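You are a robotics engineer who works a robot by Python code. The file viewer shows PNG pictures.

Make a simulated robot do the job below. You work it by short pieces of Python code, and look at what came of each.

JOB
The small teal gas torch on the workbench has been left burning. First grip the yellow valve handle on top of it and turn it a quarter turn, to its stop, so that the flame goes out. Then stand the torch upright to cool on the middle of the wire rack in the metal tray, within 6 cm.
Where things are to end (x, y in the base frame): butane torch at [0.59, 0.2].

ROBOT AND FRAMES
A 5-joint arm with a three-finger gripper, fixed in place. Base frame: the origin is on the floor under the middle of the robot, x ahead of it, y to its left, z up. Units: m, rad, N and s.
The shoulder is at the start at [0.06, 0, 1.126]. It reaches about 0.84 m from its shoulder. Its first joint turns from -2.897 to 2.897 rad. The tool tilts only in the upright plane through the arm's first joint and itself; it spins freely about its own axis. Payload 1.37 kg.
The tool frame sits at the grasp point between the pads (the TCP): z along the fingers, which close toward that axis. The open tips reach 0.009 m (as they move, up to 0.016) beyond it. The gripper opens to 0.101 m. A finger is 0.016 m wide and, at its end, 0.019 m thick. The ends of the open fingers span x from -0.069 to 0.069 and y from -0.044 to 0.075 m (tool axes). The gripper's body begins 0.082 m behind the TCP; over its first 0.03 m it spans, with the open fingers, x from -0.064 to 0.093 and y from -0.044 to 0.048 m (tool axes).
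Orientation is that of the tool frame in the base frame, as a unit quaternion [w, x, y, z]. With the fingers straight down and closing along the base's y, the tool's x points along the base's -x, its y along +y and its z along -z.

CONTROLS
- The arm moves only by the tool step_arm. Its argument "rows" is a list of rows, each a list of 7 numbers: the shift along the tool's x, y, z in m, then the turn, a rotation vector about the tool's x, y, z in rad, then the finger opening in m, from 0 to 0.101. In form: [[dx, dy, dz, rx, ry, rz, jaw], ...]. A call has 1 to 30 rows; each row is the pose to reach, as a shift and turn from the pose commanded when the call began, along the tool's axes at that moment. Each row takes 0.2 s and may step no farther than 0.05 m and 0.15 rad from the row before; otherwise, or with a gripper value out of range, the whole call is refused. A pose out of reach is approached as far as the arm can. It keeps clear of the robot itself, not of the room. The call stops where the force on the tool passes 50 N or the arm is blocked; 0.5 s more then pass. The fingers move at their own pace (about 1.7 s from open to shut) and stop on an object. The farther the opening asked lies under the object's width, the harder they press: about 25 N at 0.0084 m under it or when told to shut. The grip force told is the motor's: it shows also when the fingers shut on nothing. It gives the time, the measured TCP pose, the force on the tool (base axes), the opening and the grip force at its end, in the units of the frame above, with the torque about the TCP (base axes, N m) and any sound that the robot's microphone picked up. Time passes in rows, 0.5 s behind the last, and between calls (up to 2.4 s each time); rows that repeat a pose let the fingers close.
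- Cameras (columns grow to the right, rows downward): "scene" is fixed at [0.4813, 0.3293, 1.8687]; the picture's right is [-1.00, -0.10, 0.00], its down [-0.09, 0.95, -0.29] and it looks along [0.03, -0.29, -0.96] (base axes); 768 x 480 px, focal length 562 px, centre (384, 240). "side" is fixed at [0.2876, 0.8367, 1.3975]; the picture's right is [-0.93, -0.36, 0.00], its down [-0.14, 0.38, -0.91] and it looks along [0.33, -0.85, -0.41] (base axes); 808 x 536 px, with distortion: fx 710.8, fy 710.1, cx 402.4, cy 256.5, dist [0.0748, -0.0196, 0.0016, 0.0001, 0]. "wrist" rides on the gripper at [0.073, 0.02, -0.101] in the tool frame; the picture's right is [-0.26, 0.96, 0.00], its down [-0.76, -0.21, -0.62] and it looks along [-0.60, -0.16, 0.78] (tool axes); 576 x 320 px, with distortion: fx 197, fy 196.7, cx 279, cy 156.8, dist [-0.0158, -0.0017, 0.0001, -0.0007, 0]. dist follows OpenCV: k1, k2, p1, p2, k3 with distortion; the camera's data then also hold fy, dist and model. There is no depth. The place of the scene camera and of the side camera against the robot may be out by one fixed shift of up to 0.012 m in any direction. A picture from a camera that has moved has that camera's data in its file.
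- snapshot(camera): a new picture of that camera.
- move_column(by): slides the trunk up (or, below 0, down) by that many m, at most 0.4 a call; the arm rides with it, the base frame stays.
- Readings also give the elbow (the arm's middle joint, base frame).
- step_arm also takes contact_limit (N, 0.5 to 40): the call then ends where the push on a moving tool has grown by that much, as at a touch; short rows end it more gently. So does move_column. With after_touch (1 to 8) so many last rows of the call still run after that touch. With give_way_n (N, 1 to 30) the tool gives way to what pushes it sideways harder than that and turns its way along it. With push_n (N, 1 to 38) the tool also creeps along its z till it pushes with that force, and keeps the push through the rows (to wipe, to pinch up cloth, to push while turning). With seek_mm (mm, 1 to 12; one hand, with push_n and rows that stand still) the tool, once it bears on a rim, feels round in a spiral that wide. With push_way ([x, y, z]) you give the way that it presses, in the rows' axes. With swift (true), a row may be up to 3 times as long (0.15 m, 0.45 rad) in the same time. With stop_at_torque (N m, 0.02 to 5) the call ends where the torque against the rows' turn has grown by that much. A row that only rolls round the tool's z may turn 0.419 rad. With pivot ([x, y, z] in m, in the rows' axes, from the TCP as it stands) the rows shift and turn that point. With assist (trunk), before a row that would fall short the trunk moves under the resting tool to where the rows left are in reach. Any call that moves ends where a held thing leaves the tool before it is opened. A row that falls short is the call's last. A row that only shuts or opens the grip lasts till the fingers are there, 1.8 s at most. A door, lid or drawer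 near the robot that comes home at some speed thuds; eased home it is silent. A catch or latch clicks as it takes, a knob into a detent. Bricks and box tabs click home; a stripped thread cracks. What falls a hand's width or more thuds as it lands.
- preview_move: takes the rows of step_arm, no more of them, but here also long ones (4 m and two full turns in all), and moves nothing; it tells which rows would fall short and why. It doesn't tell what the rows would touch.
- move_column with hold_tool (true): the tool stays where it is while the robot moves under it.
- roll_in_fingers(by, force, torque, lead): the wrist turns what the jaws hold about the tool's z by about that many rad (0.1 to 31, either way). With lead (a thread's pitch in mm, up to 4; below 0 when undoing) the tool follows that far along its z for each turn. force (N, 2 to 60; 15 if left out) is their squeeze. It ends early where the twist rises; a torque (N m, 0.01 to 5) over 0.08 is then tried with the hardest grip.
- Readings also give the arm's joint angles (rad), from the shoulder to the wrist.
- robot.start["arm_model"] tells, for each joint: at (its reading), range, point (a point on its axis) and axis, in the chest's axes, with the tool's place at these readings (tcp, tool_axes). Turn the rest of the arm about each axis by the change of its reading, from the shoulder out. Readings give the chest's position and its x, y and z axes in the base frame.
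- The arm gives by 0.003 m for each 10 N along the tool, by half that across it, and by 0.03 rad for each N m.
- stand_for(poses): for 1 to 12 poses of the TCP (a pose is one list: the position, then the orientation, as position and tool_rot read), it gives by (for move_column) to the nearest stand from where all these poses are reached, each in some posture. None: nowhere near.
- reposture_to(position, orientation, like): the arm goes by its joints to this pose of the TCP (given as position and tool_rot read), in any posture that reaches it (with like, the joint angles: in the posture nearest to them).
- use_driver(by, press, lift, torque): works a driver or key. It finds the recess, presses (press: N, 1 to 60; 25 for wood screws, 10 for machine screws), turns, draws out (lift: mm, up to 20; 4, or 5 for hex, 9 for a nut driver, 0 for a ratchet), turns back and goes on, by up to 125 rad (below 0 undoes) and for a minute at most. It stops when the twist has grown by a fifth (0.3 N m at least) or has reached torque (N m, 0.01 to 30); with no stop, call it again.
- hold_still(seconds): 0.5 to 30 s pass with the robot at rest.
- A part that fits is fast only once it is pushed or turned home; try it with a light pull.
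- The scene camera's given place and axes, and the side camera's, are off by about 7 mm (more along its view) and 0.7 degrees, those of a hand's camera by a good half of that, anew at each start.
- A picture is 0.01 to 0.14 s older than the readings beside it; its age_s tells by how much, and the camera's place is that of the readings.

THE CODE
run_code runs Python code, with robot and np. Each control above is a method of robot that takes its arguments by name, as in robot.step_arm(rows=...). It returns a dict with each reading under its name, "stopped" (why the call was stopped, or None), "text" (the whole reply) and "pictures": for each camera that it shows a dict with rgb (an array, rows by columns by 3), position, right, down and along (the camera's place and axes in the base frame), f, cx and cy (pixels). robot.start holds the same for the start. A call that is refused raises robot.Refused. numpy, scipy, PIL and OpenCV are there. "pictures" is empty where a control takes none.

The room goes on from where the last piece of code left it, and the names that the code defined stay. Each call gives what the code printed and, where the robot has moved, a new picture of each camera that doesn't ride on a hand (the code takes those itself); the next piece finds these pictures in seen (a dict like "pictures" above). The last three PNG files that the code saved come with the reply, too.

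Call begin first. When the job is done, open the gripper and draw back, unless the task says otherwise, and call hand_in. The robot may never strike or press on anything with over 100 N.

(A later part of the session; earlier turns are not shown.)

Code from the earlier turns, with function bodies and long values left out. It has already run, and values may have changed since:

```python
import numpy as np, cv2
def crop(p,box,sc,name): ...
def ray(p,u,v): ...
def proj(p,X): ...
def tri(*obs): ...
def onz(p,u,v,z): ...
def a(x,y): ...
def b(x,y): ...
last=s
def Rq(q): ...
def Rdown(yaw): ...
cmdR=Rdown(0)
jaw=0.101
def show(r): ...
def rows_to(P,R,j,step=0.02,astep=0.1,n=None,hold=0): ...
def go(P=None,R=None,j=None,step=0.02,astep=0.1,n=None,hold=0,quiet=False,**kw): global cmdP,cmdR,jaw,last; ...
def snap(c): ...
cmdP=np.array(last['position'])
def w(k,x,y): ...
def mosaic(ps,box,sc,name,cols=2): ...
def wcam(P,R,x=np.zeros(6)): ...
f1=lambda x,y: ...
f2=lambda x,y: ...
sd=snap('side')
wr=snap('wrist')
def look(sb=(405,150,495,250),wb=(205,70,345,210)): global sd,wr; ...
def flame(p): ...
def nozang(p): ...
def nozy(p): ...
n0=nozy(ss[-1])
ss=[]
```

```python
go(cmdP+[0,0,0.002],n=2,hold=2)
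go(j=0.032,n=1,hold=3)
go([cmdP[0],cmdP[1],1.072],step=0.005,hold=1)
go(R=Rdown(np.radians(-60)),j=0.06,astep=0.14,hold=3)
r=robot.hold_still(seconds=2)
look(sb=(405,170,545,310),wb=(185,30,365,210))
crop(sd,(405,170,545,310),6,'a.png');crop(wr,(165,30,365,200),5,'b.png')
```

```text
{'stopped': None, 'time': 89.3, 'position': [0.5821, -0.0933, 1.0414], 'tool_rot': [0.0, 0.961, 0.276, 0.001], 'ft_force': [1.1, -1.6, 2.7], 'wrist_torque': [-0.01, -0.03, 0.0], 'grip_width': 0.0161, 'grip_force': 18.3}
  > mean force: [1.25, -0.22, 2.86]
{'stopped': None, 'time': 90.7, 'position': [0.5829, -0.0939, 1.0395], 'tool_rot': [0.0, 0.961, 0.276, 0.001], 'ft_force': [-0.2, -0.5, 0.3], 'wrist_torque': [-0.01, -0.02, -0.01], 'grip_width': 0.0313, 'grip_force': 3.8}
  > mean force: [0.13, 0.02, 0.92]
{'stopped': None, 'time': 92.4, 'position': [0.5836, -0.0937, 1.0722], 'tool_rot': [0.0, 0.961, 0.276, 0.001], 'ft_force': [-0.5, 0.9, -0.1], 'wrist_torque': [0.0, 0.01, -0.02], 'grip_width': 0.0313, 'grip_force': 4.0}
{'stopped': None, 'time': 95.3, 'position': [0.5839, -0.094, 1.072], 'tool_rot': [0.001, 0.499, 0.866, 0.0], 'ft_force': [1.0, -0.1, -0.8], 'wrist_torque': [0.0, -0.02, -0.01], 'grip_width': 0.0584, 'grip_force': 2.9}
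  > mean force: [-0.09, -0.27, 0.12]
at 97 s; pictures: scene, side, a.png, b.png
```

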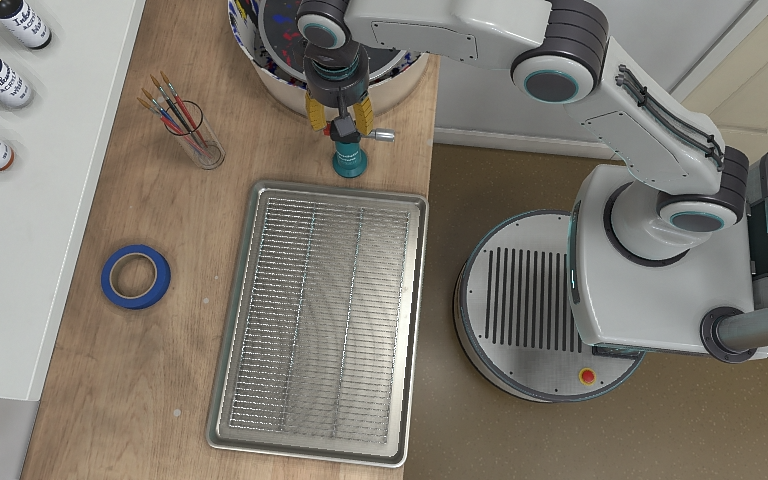

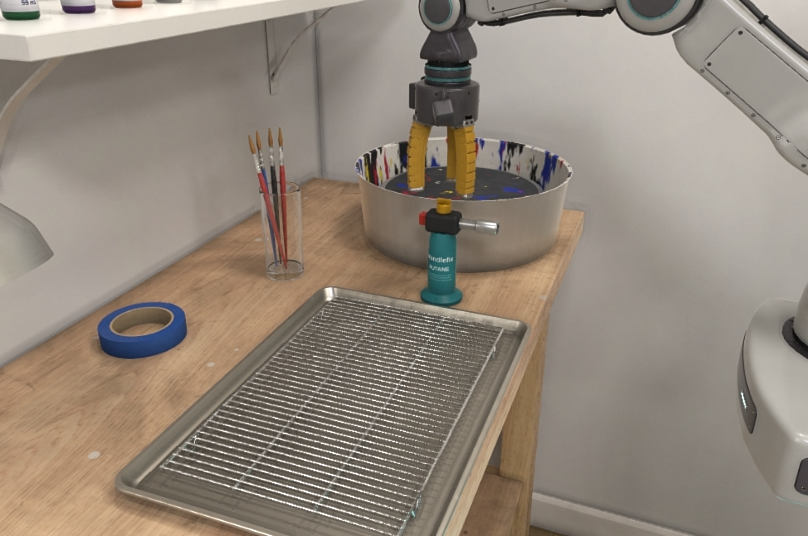

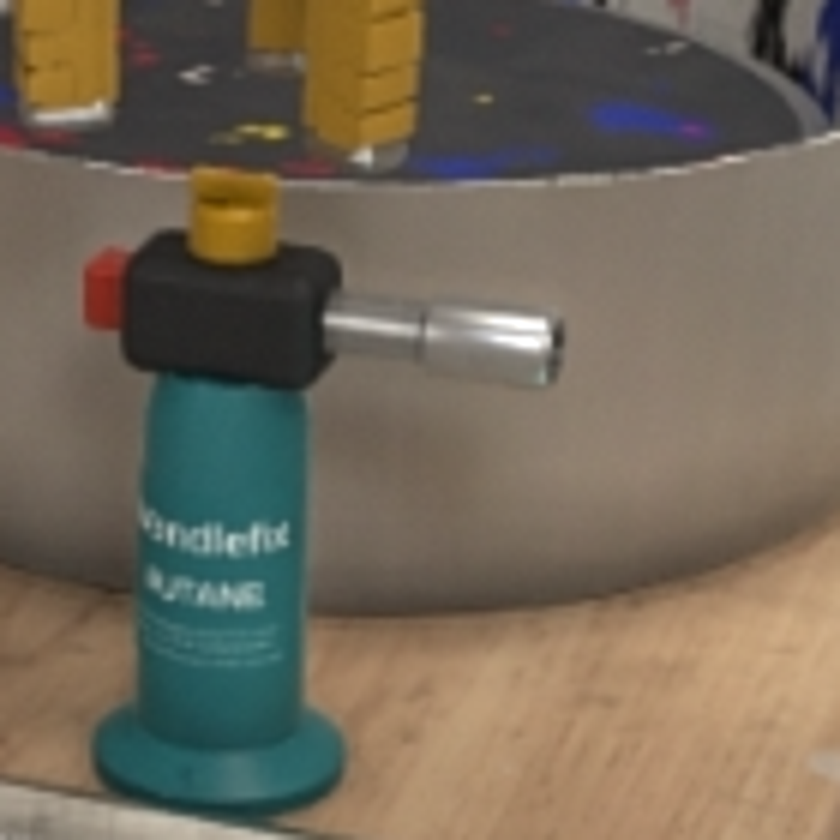

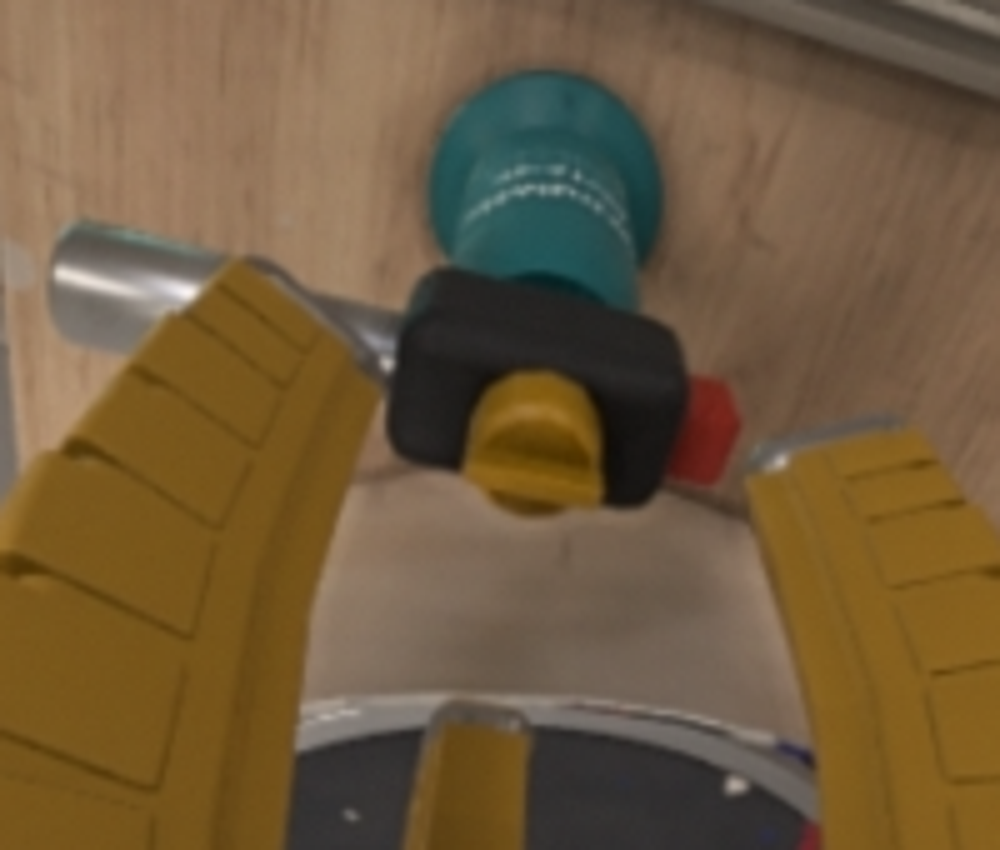

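```python
go(j=0.028,n=1,hold=2,quiet=True)
go([cmdP[0],cmdP[1],1.042],step=0.004,contact_limit=3,hold=2)
for i in range(5):
    r=go(cmdP-[0,0,0.001],n=1,hold=3,quiet=True)
    f=r.get('mean force');print(cmdP.round(4),r['position'],f)
    if f[2]>1.0:
        go(cmdP+[0,0,0.001],n=1,hold=1,quiet=True);break
go(j=0.020,n=1,hold=3)
go(j=0.014,n=1,hold=3)
go(j=0.006,n=1,hold=3)
look()
```

```text
{'stopped': None, 'time': 101.1, 'position': [0.5833, -0.0937, 1.0417], 'tool_rot': [0.0, 0.499, 0.867, 0.0], 'ft_force': [0.0, -0.1, -1.3], 'wrist_torque': [-0.02, 0.04, 0.02], 'grip_width': 0.0268, 'grip_force': 3.8}
  > mean force: [0.34, -0.38, -0.13]
[ 0.5831 -0.0941  1.041 ] [0.5827, -0.0927, 1.0411] [0.15, 0.13, 0.11]
[ 0.5831 -0.0941  1.04  ] [0.5836, -0.0929, 1.0396] [0.17, 0.21, 0.11]
[ 0.5831 -0.0941  1.039 ] [0.5833, -0.095, 1.0381] [0.31, -0.09, -0.24]
[ 0.5831 -0.0941  1.038 ] [0.5833, -0.095, 1.038] [-0.14, -0.33, 0.28]
[ 0.5831 -0.0941  1.037 ] [0.5835, -0.093, 1.0373] [-0.2, -0.24, -0.1]
{'stopped': None, 'time': 107.3, 'position': [0.5833, -0.0931, 1.0371], 'tool_rot': [0.0, 0.499, 0.867, 0.0], 'ft_force': [-0.1, 0.0, 0.7], 'wrist_torque': [-0.07, -0.06, -0.02], 'grip_width': 0.0194, 'grip_force': 3.7}
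  > mean force: [0.04, -0.3, -0.22]
{'stopped': None, 'time': 109.6, 'position': [0.5833, -0.0933, 1.0376], 'tool_rot': [0.0, 0.499, 0.867, 0.0], 'ft_force': [0.4, 0.0, 0.6], 'wrist_torque': [0.01, -0.01, 0.0], 'grip_width': 0.0162, 'grip_force': 14.3}
  > mean force: [-0.33, -0.49, 0.96]
{'stopped': None, 'time': 110.6, 'position': [0.5832, -0.0929, 1.0372], 'tool_rot': [0.001, 0.499, 0.867, 0.001], 'ft_force': [0.3, -1.1, 3.4], 'wrist_torque': [-0.02, 0.0, 0.0], 'grip_width': 0.0136, 'grip_force': 25.0}
  > mean force: [0.45, -0.51, 1.77]
at 111 s; pictures: scene, side, a.png, b.png
```

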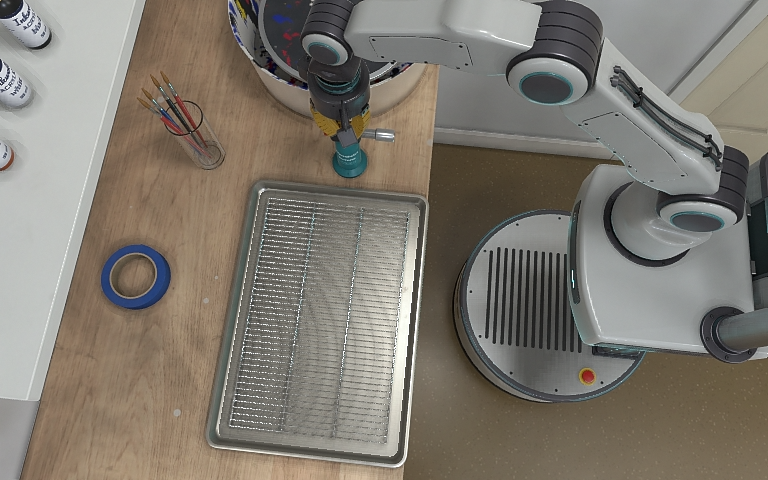

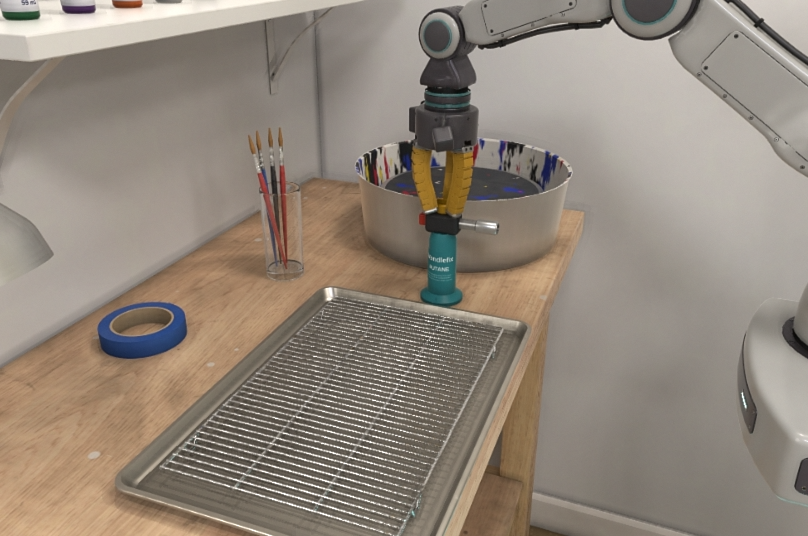

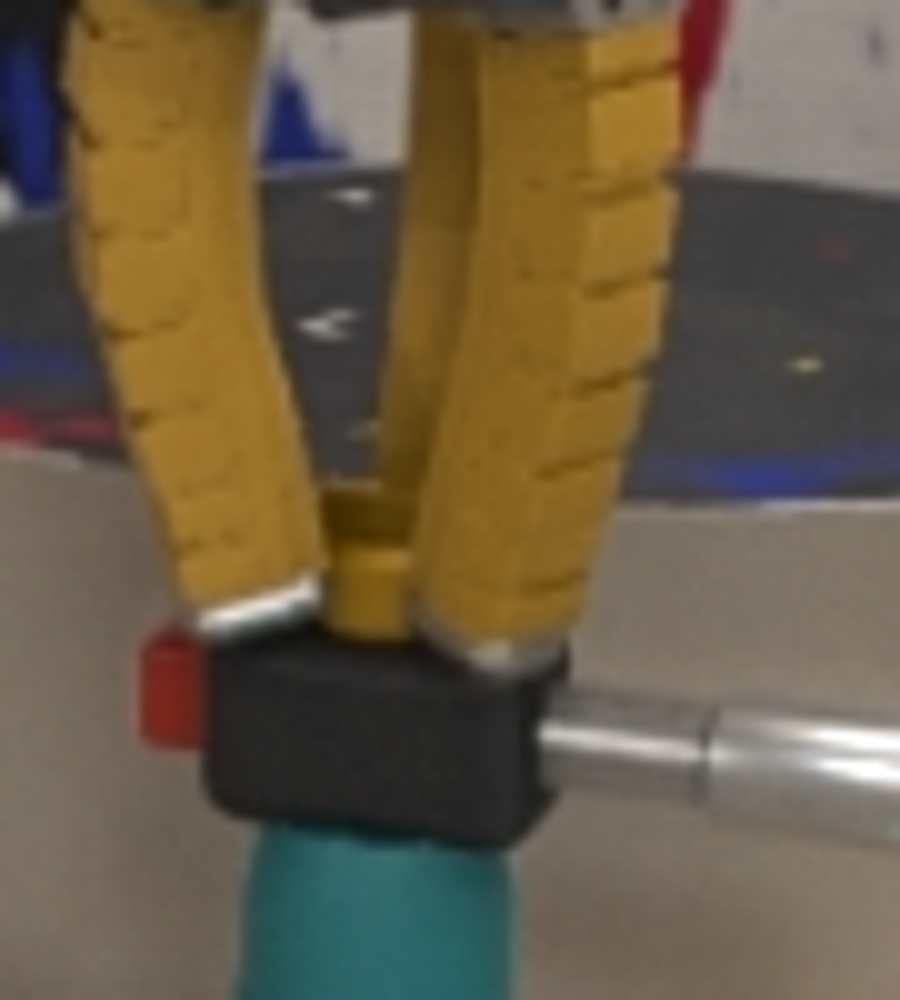

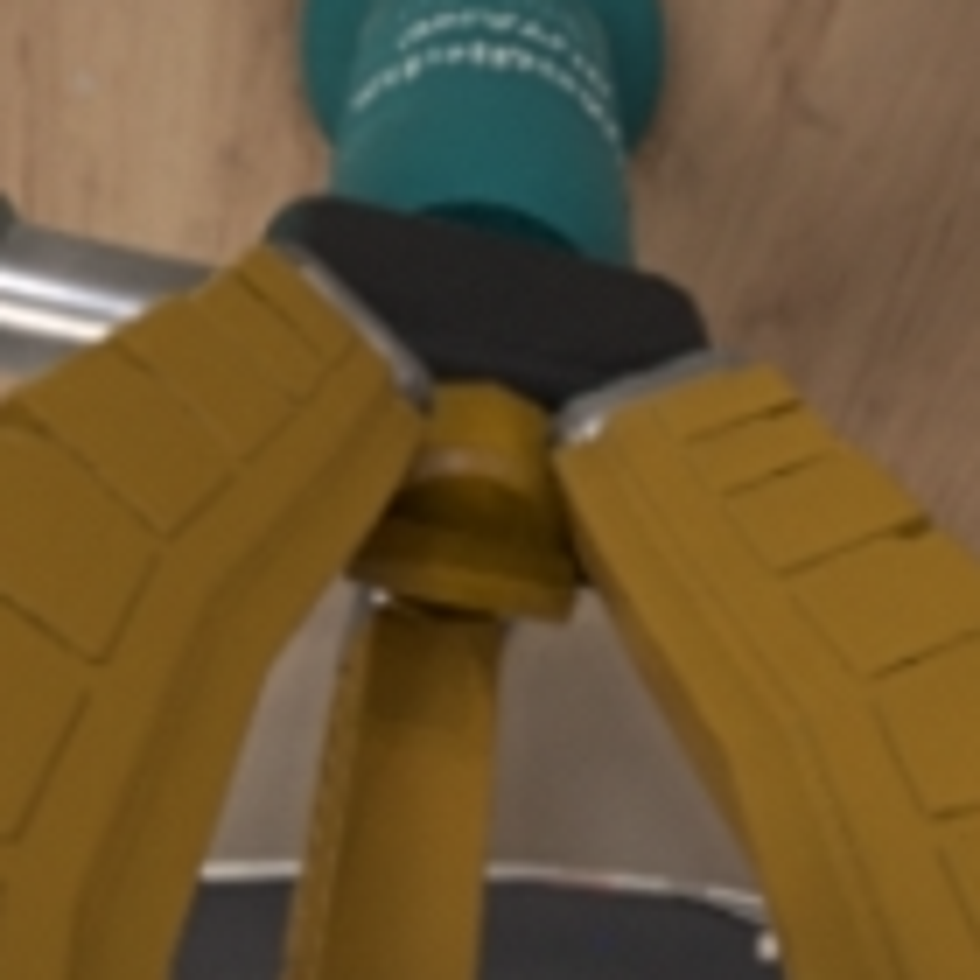

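```python
wa=wr;Zg=cmdP[2]
go(cmdP+[0,0,0.006],step=0.001,hold=3)
wb=snap('wrist')
r=robot.hold_still(seconds=6);show(r)
wc=snap('wrist')
mosaic([wa,wb,wc],(230,30,320,190),5,'a.png',cols=3)
crop(snap('side'),(405,170,545,310),6,'b.png')
```

```text
{'stopped': None, 'time': 112.7, 'position': [0.5833, -0.0924, 1.0416], 'tool_rot': [0.0, 0.499, 0.867, 0.0], 'ft_force': [-0.6, -0.5, -2.1], 'wrist_torque': [0.01, -0.01, 0.01], 'grip_width': 0.0126, 'grip_force': 22.8}
  > mean force: [0.09, -0.05, -2.08]
{'stopped': None, 'time': 118.7, 'position': [0.5833, -0.0924, 1.0415], 'tool_rot': [0.0, 0.499, 0.867, 0.0], 'ft_force': [-1.0, -1.3, -1.8], 'wrist_torque': [0.01, -0.01, -0.02], 'grip_width': 0.0126, 'grip_force': 23.6}
  > mean force: [-0.06, -0.01, -1.96]
at 119 s; pictures: scene, side, a.png, b.png
```

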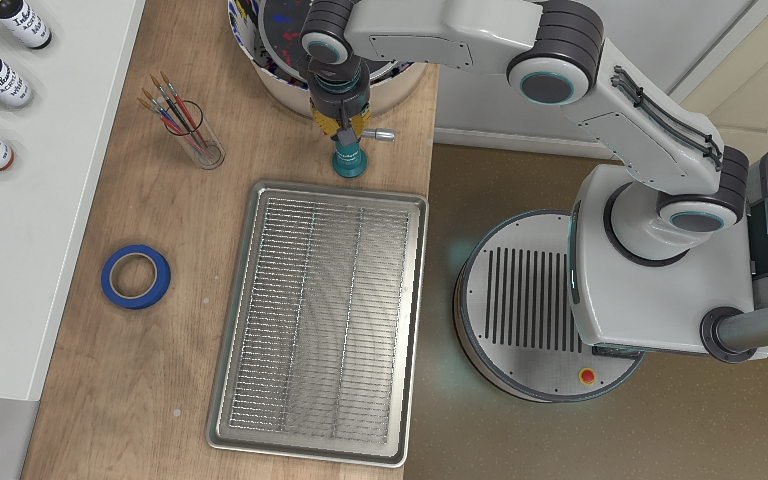

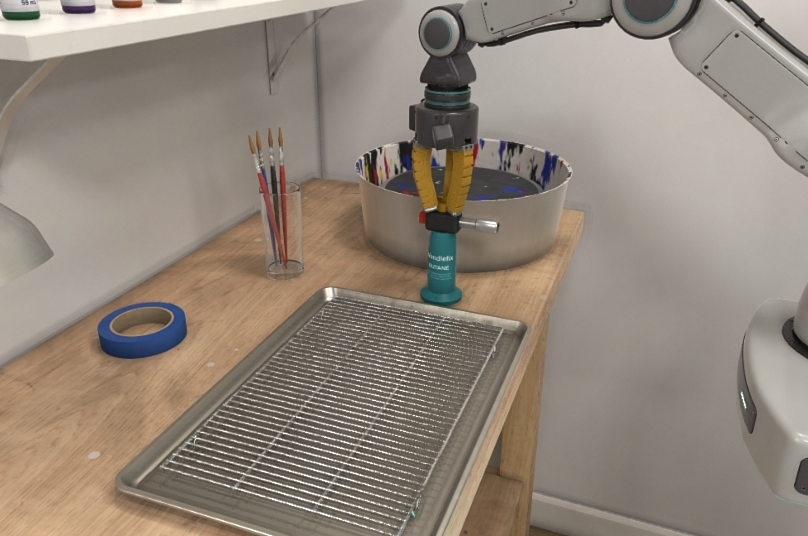

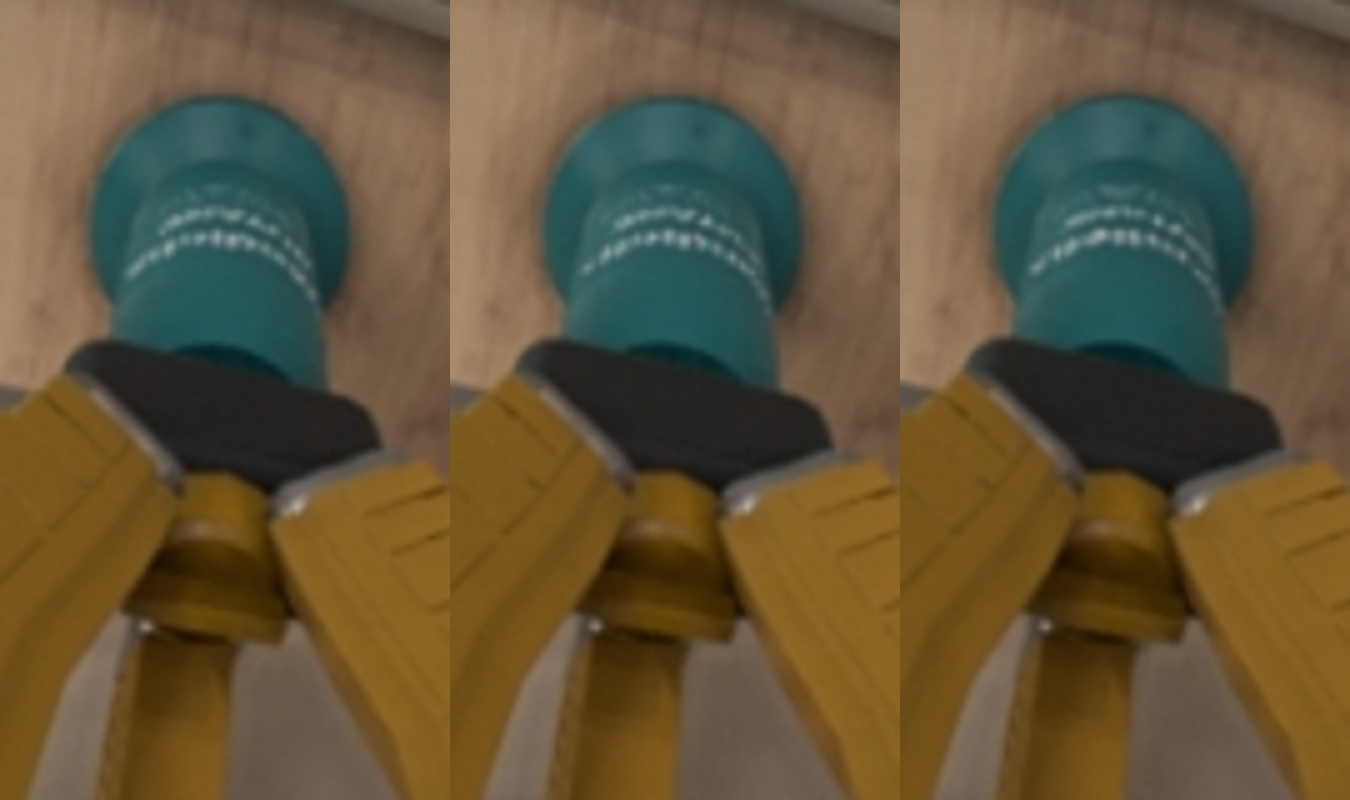

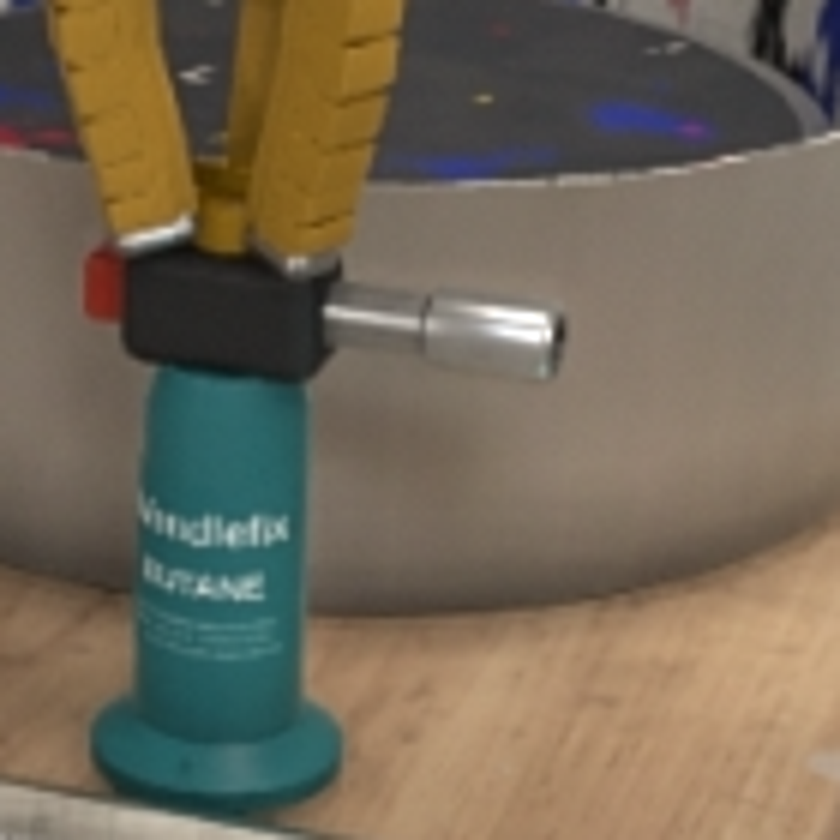

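```python
def smooth(P,n=30,**kw):
    global cmdP,last
    d=cmdR.inv().apply(np.array(P)-cmdP)
    ts=(1-np.cos(np.pi*np.arange(1,n+1)/n))/2
    r=robot.step_arm(rows=[list(map(float,[*(d*t),0,0,0,jaw])) for t in ts],**kw);last=r
    cmdP=np.array(r['position']) if r['stopped'] else np.array(P,float)
    show(r);return r
smooth([cmdP[0],cmdP[1],Zg+0.052],n=12)
crop(snap('side'),(380,140,550,330),5,'a.png')
r=robot.hold_still(seconds=0.6);print(r['mean force'])
if r['mean force'][2]<-1.4:
    smooth([0.59,0.2,Zg+0.052],n=30,contact_limit=None) if False else smooth([0.59,0.2,Zg+0.052],n=30)
    r=robot.hold_still(seconds=1);show(r)
crop(snap('wrist'),(0,0,576,320),2,'b.png')
```

```text
{'stopped': None, 'time': 121.6, 'position': [0.5829, -0.0924, 1.0885], 'tool_rot': [0.0, 0.499, 0.867, 0.0], 'ft_force': [0.3, -0.5, -1.1], 'wrist_torque': [0.02, -0.05, 0.0], 'grip_width': 0.0126, 'grip_force': 23.5}
[-0.27, 0.02, -1.92]
{'stopped': None, 'time': 128.9, 'position': [0.5882, 0.2008, 1.0905], 'tool_rot': [0.0, 0.499, 0.867, 0.0], 'ft_force': [-0.6, -0.7, -2.4], 'wrist_torque': [0.04, -0.05, 0.03], 'grip_width': 0.0126, 'grip_force': 23.3}
{'stopped': None, 'time': 129.9, 'position': [0.5883, 0.2007, 1.0903], 'tool_rot': [0.0, 0.499, 0.867, 0.0], 'ft_force': [0.7, -0.4, -3.0], 'wrist_torque': [0.01, 0.02, 0.0], 'grip_width': 0.0126, 'grip_force': 22.4}
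  > mean force: [-0.23, 0.27, -1.77]
at 130 s; pictures: scene, side, a.png, b.png
```

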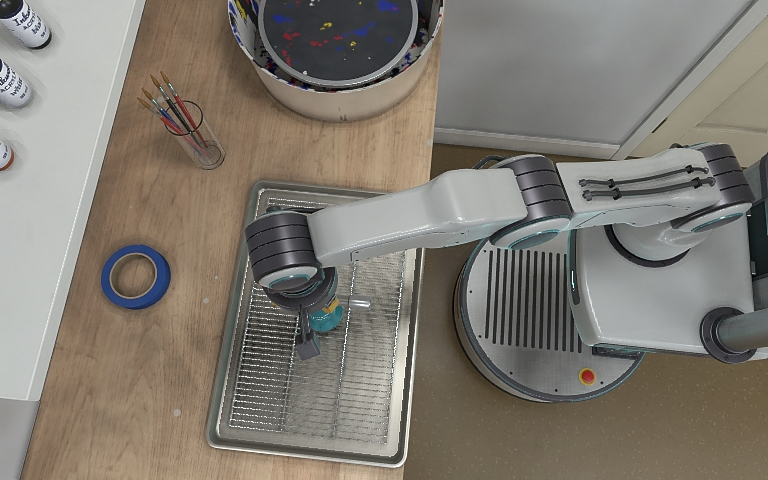

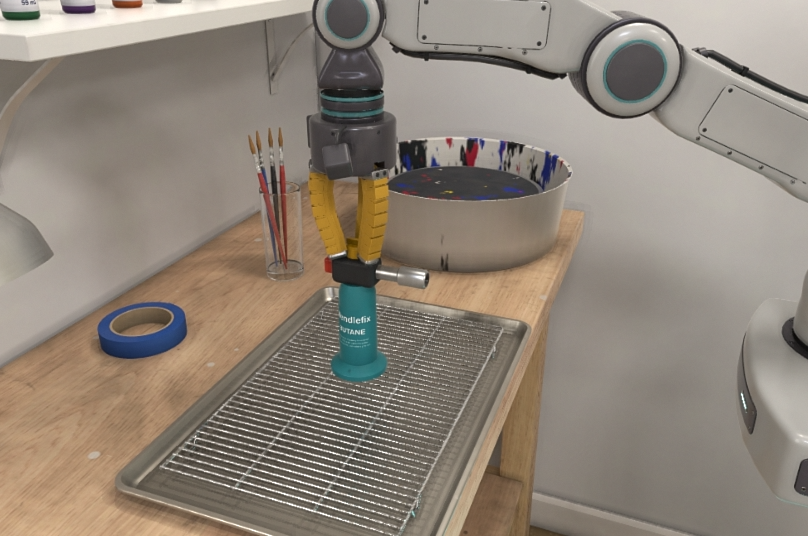

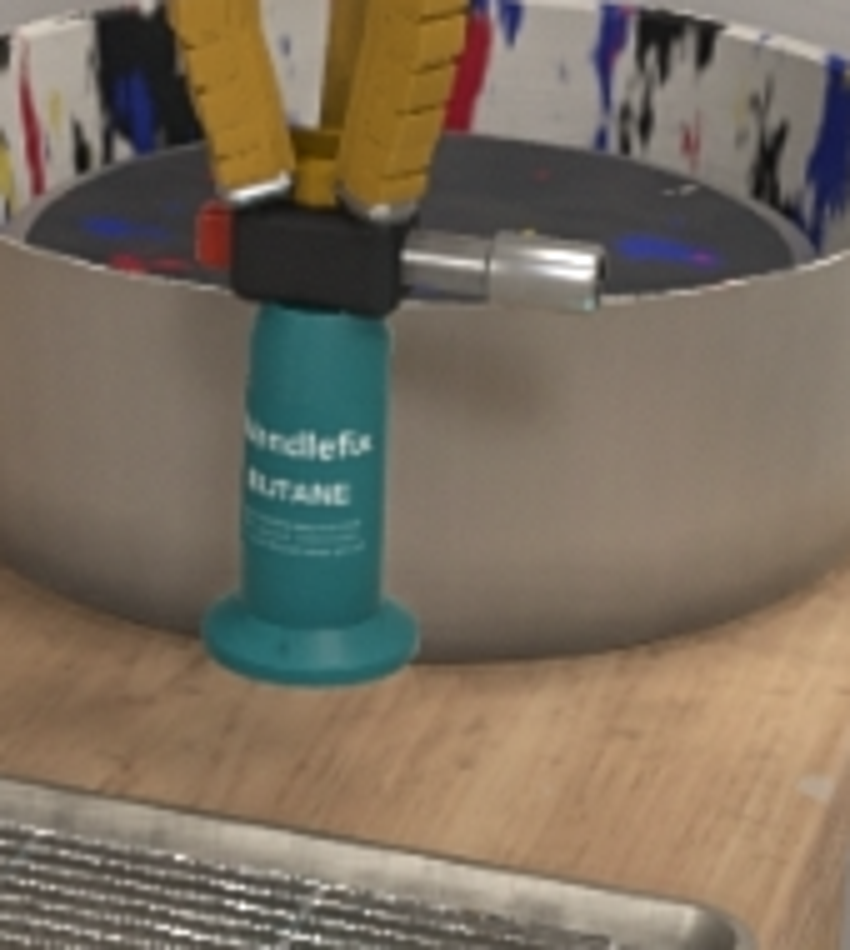

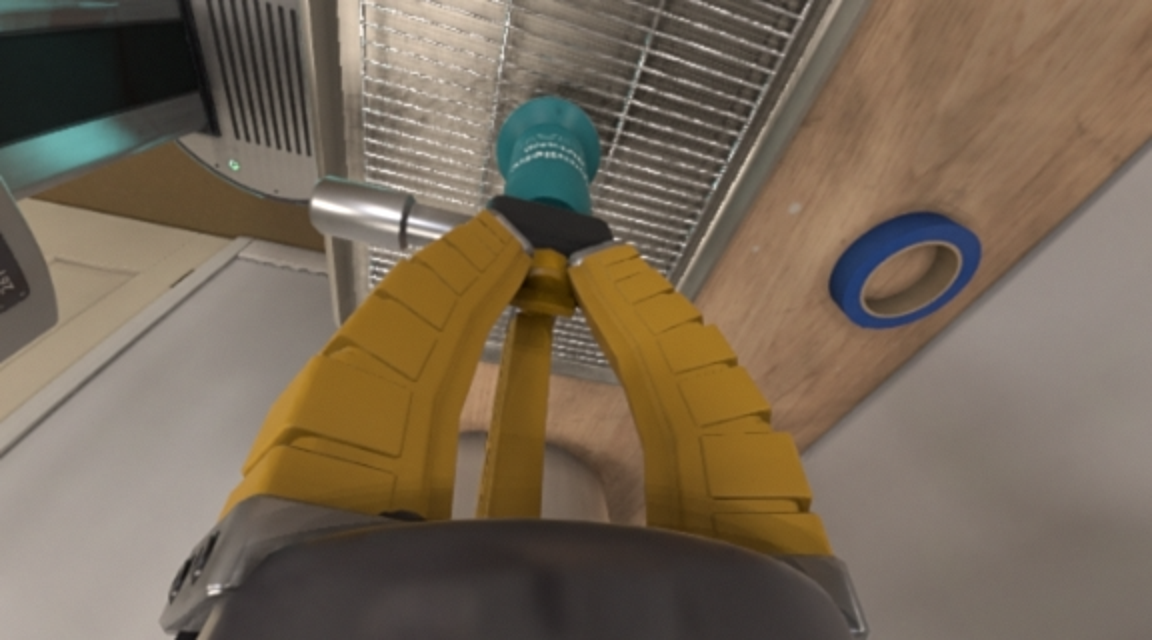

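```python
r=go([0.5905,0.2,1.067],step=0.002,contact_limit=3,hold=3)
for i in range(24):
    if r.get('mean force') and r['mean force'][2]>0.2:break
    r=go(cmdP-[0,0,0.001],n=1,hold=3,quiet=True)
    print(cmdP.round(4),r['position'],r['mean force'])
r=robot.hold_still(seconds=1);show(r)
crop(snap('side'),(290,220,460,420),5,'a.png')
crop(snap('wrist'),(145,20,385,200),4,'b.png')
```

```text
{'stopped': None, 'time': 133.1, 'position': [0.5902, 0.202, 1.0664], 'tool_rot': [0.0, 0.499, 0.867, 0.0], 'ft_force': [-0.9, -0.3, -1.9], 'wrist_torque': [0.01, -0.01, -0.03], 'grip_width': 0.0126, 'grip_force': 23.2}
  > mean force: [-0.25, 0.28, -1.86]
[0.5905 0.2    1.066 ] [0.5886, 0.2016, 1.0663] [-0.14, 0.24, -1.83]
[0.5905 0.2    1.065 ] [0.59, 0.2013, 1.0641] [0.32, -0.19, -2.02]
[0.5905 0.2    1.064 ] [0.59, 0.2013, 1.064] [0.4, -0.22, -2.01]
[0.5905 0.2    1.063 ] [0.5897, 0.2018, 1.0628] [-0.23, -0.25, -2.0]
[0.5905 0.2    1.062 ] [0.5893, 0.2013, 1.0624] [-0.09, -0.24, -2.13]
[0.5905 0.2    1.061 ] [0.5899, 0.2019, 1.0603] [0.18, -0.49, -1.34]
[0.5905 0.2    1.06  ] [0.5902, 0.2019, 1.0603] [-0.59, 0.12, 0.43]
{'stopped': None, 'time': 140.4, 'position': [0.5902, 0.2019, 1.0602], 'tool_rot': [0.0, 0.499, 0.867, 0.0], 'ft_force': [-1.3, 0.2, 0.2], 'wrist_torque': [0.0, 0.01, 0.03], 'grip_width': 0.0129, 'grip_force': 24.1}
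  > mean force: [-0.83, 0.18, 0.94]
at 140 s; pictures: scene, side, a.png, b.png
```

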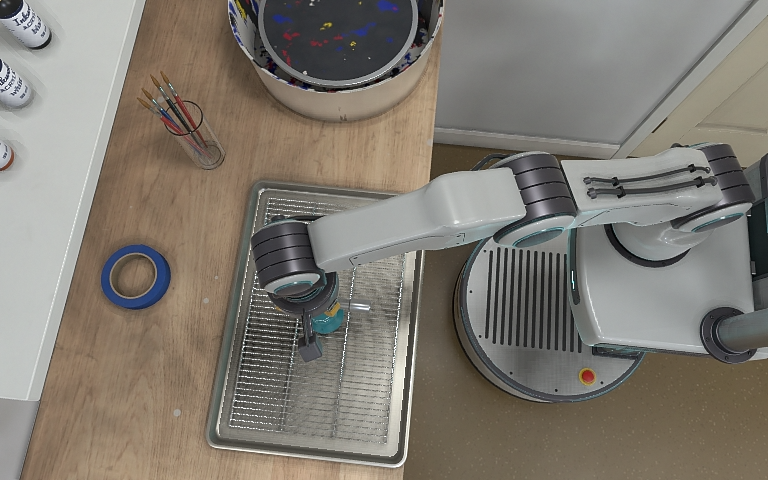

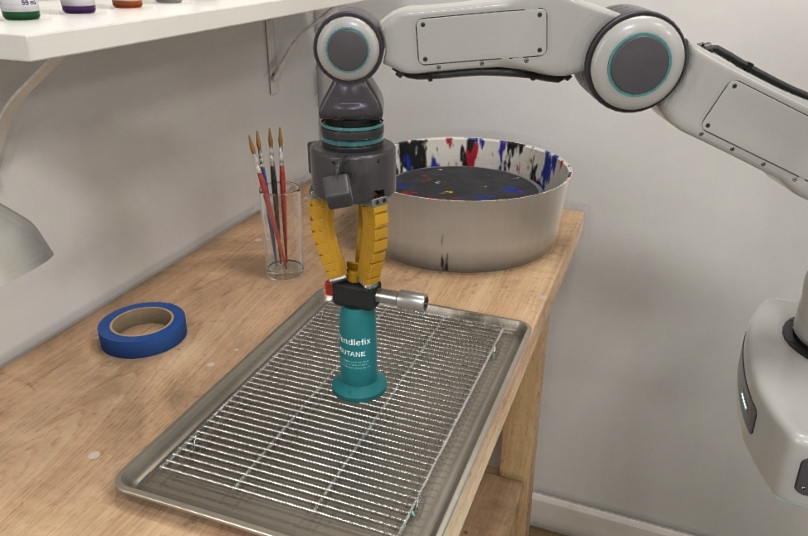

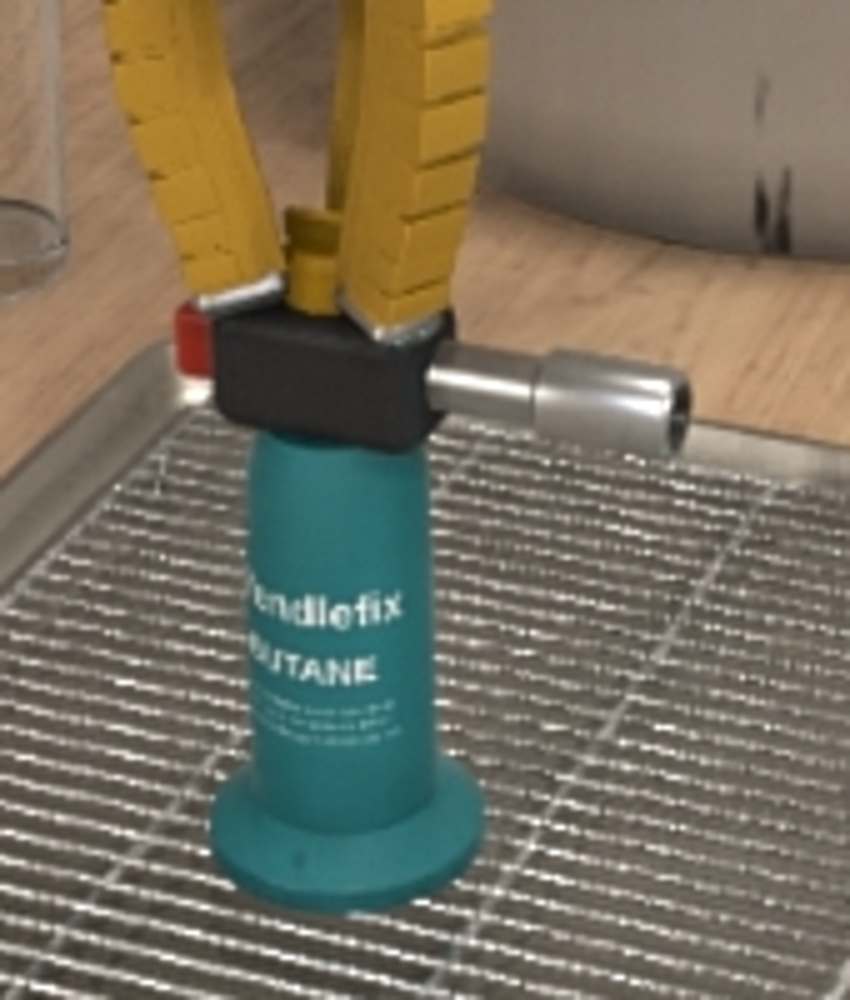

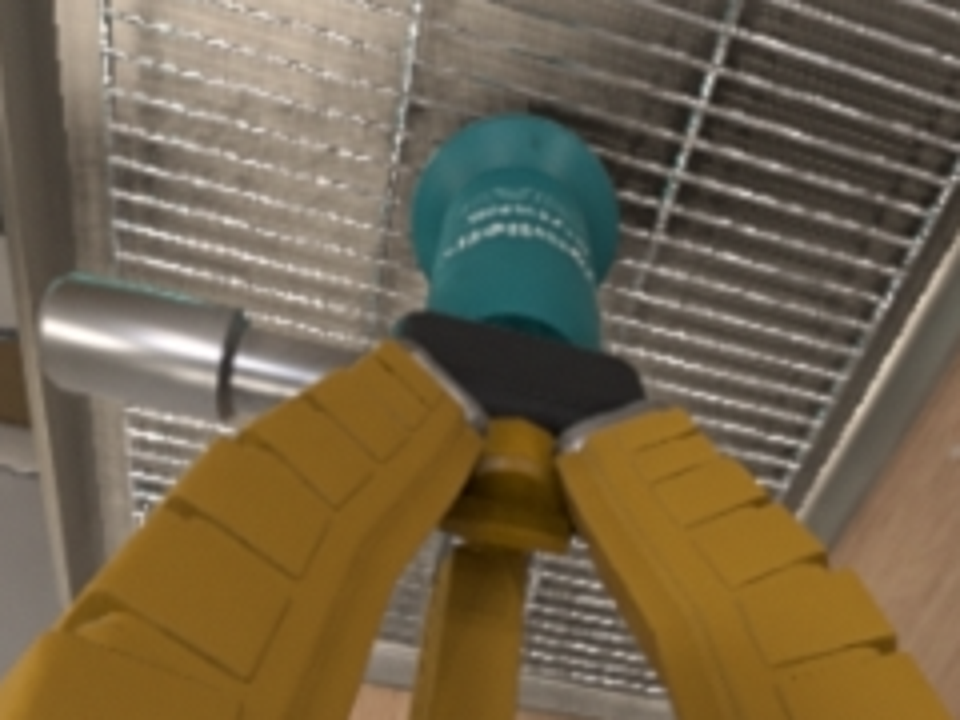

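```python
go(j=0.016,n=1,hold=2)
go(j=0.021,n=1,hold=2)
go(j=0.028,n=1,hold=2)
go(cmdP+[0,0,0.035],step=0.004,hold=1)
go(j=0.101,n=1,hold=2)
wa=snap('wrist')
go(R=Rdown(np.radians(-75)),astep=0.1,hold=2)
wb=snap('wrist')
mosaic([wa,wb],(200,40,330,170),5,'a.png')
crop(snap('side'),(290,220,460,420),5,'b.png')
```

```text
{'stopped': None, 'time': 141.7, 'position': [0.5906, 0.2012, 1.0584], 'tool_rot': [0.0, 0.499, 0.867, -0.001], 'ft_force': [0.5, -0.7, 1.5], 'wrist_torque': [-0.01, 0.0, -0.03], 'grip_width': 0.0181, 'grip_force': 10.2}
  > mean force: [-0.17, 0.12, 1.11]
{'stopped': None, 'time': 142.9, 'position': [0.5906, 0.2013, 1.0581], 'tool_rot': [-0.001, 0.498, 0.867, -0.002], 'ft_force': [0.1, 0.1, 0.1], 'wrist_torque': [0.0, -0.01, 0.02], 'grip_width': 0.0212, 'grip_force': 4.2}
  > mean force: [0.15, 0.2, 0.51]
{'stopped': None, 'time': 144.1, 'position': [0.5901, 0.2021, 1.06], 'tool_rot': [-0.001, 0.498, 0.867, -0.002], 'ft_force': [-0.2, -0.2, 0.1], 'wrist_torque': [0.0, 0.01, 0.01], 'grip_width': 0.027, 'grip_force': 3.4}
  > mean force: [-0.36, 0.09, -0.22]
{'stopped': None, 'time': 146.2, 'position': [0.59, 0.2013, 1.0942], 'tool_rot': [-0.001, 0.498, 0.867, -0.002], 'ft_force': [0.5, -0.1, 0.1], 'wrist_torque': [-0.03, -0.03, -0.01], 'grip_width': 0.027, 'grip_force': 3.5}
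{'stopped': None, 'time': 148.0, 'position': [0.5899, 0.2016, 1.0946], 'tool_rot': [-0.002, 0.498, 0.867, -0.003], 'ft_force': [0.6, -0.1, 0.3], 'wrist_torque': [-0.06, 0.01, 0.0], 'grip_width': 0.0989, 'grip_force': 0.0}
  > mean force: [0.02, 0.1, 0.1]
{'stopped': None, 'time': 149.1, 'position': [0.5902, 0.2018, 1.0947], 'tool_rot': [0.0, 0.61, 0.793, -0.002], 'ft_force': [0.2, -0.1, -0.6], 'wrist_torque': [0.02, -0.01, -0.01], 'grip_width': 0.0989, 'grip_force': 0.0}
  > mean force: [-0.08, 0.25, 0.66]
at 149 s; pictures: scene, side, a.png, b.png
```

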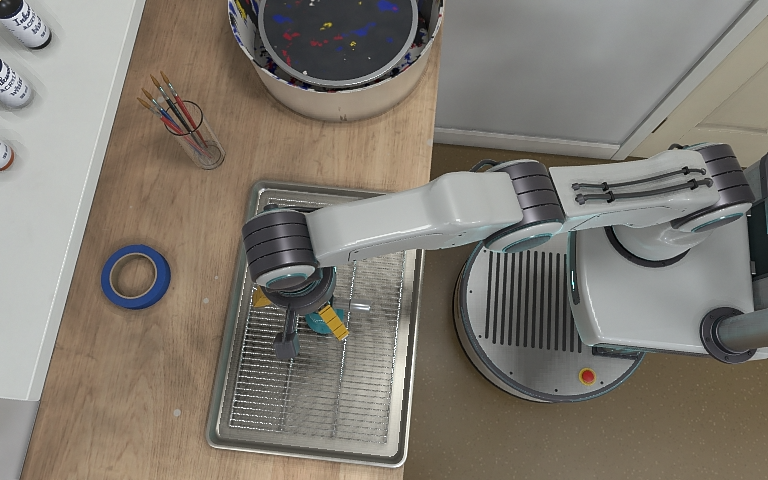

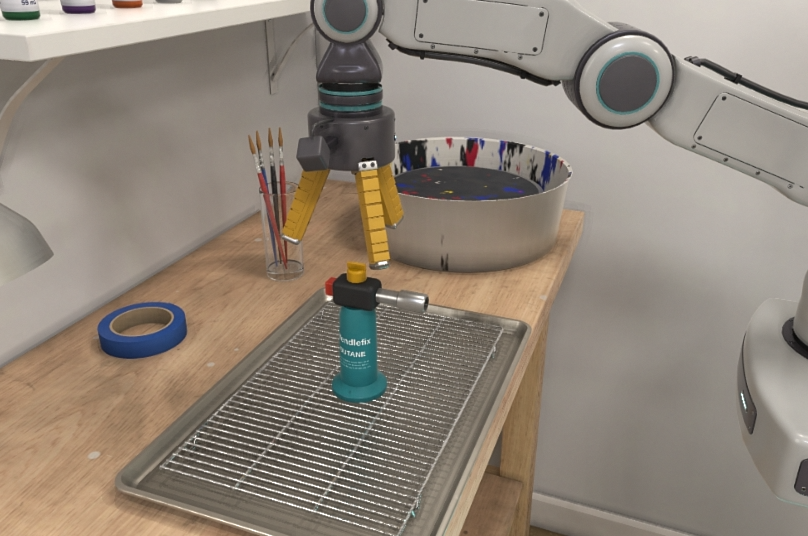

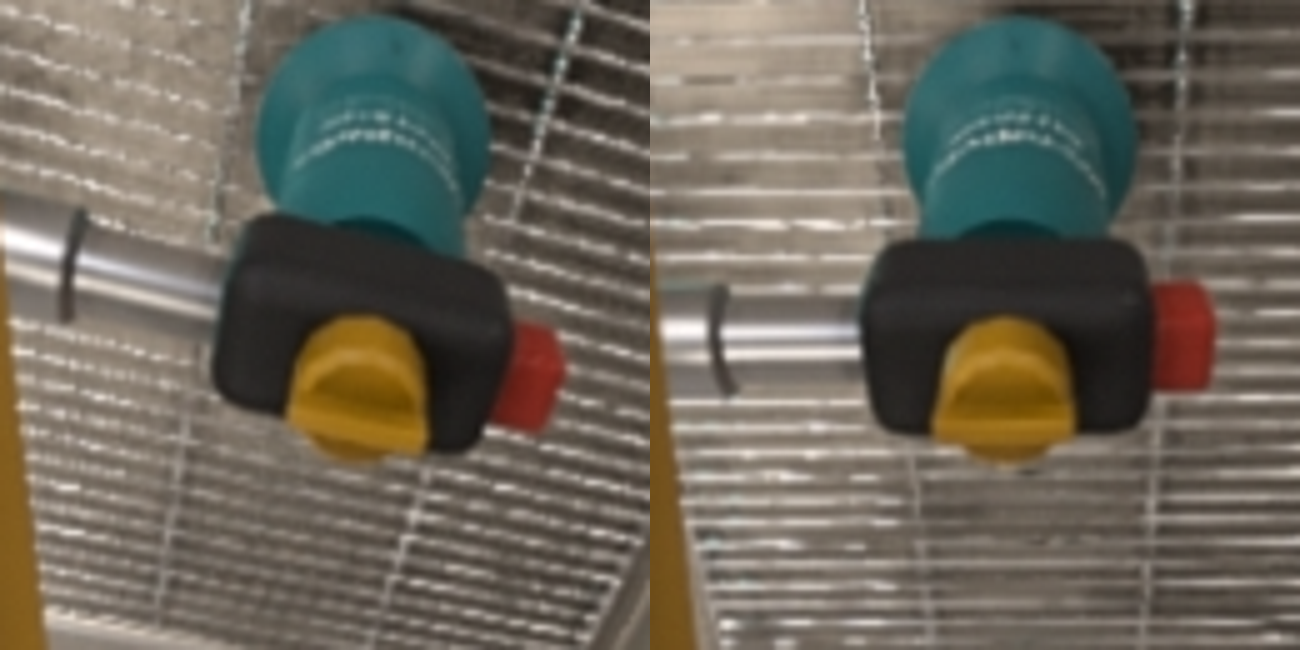

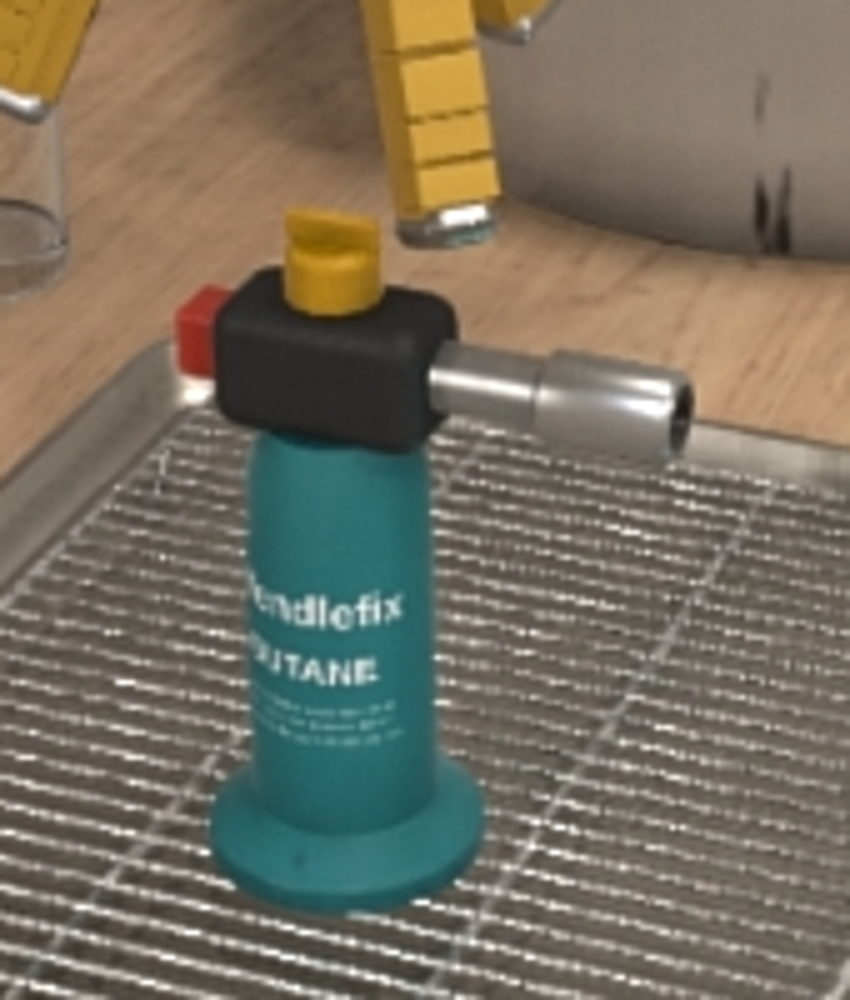

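```python
go([0.59,0.2,1.19],step=0.015)
go([0.385,0.2,1.19],R=Rdown(0),step=0.02,astep=0.12,hold=2)
r=robot.hold_still(seconds=3)
sc=snap('scene');sd=snap('side')
crop(sc,(200,170,440,475),3,'a.png')
cs=[onz(sc,u,v,0.90) for u,v in((268,199),(410,211),(230,427),(387,443))]
print('rack middle (camera frame)',np.mean(cs,0))
im=sc['rgb'].astype(int)[270:350,290:360];m=(im[...,0]-im[...,2]>90)&(im[...,1]>100)
ys,xs=np.nonzero(m);print('knob',xs.mean()+290,ys.mean()+270,onz(sc,xs.mean()+290,ys.mean()+270,1.062))
```

```text
!! resync
{'stopped': None, 'time': 149.9, 'position': [0.5878, 0.2008, 1.1106], 'tool_rot': [0.0, 0.609, 0.793, -0.001], 'ft_force': [-0.8, -0.3, 0.2], 'wrist_torque': [0.0, -0.01, -0.03], 'grip_width': 0.0989, 'grip_force': 0.1}
  > out of reach, approached as far as the arm can: row 2 (row 2: the arm is stretched; short by 0.012 m and 0.0 rad)
{'stopped': None, 'time': 153.5, 'position': [0.3852, 0.1998, 1.1884], 'tool_rot': [0.002, 0.0, 1.0, 0.001], 'ft_force': [-0.2, 0.0, -0.3], 'wrist_torque': [0.02, 0.04, 0.01], 'grip_width': 0.0989, 'grip_force': 0.0}
  > mean force: [-0.42, 0.15, 0.25]
rack middle (camera frame) [0.59985 0.17665 0.9    ]
knob 313.9254658385093 298.2546583850932 [0.598  0.1821 1.062 ]
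at 157 s; pictures: scene, side, a.png
```

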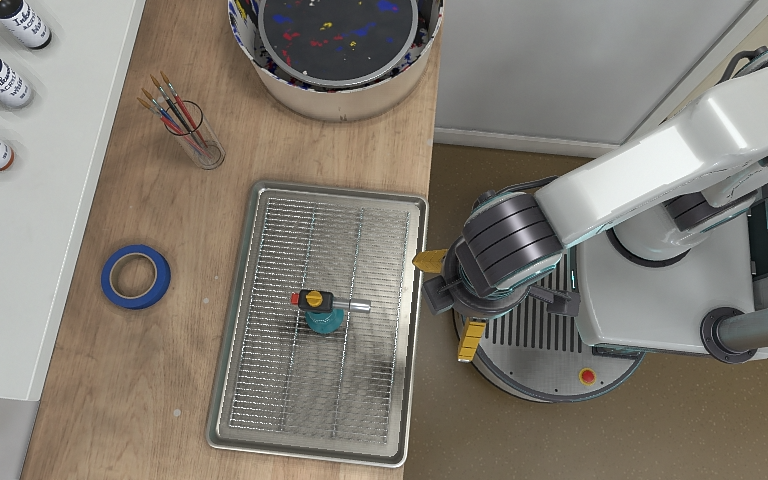

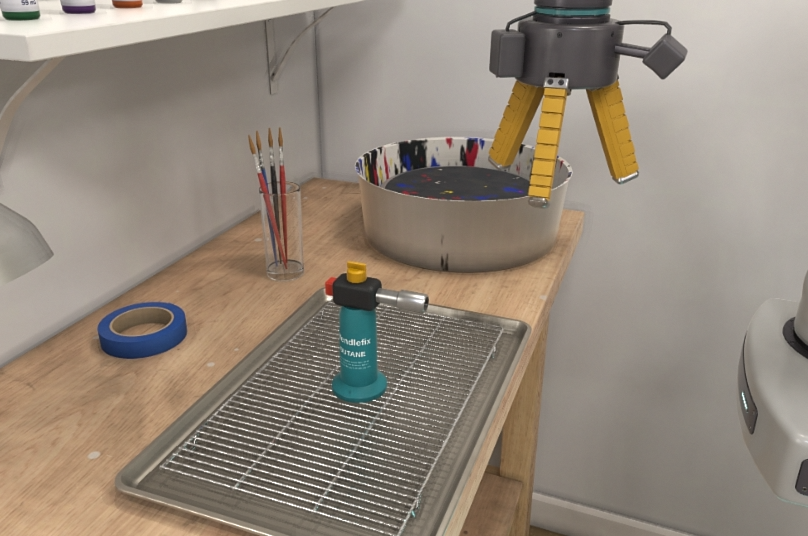

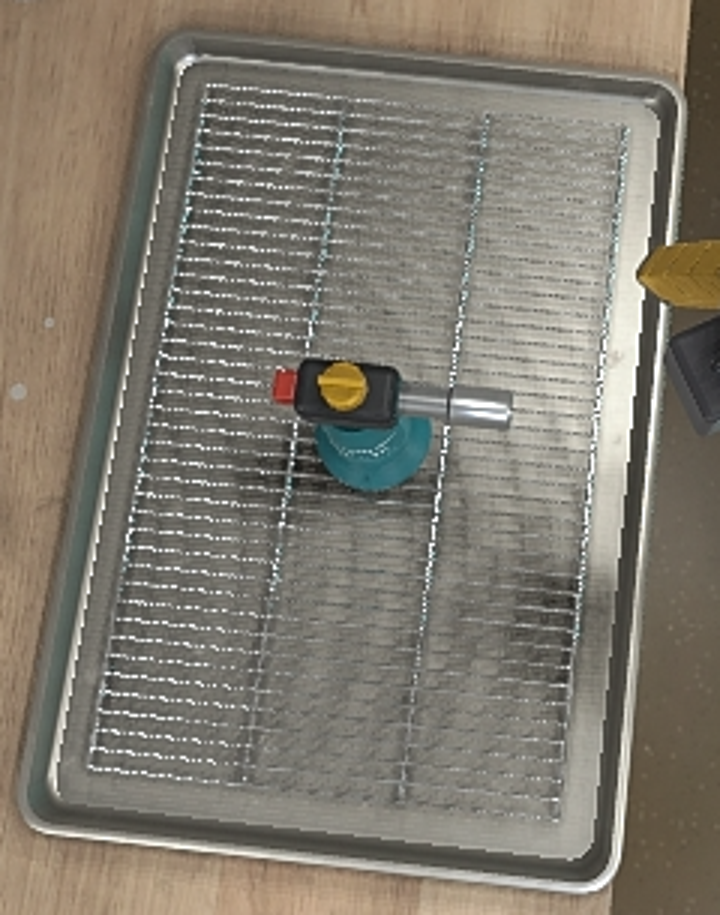

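```python
crop(sc,(285,280,380,320),12,'a.png')
crop(wb,(235,85,310,140),14,'b.png')
```

```text
at 157 s; pictures: a.png, b.png
```

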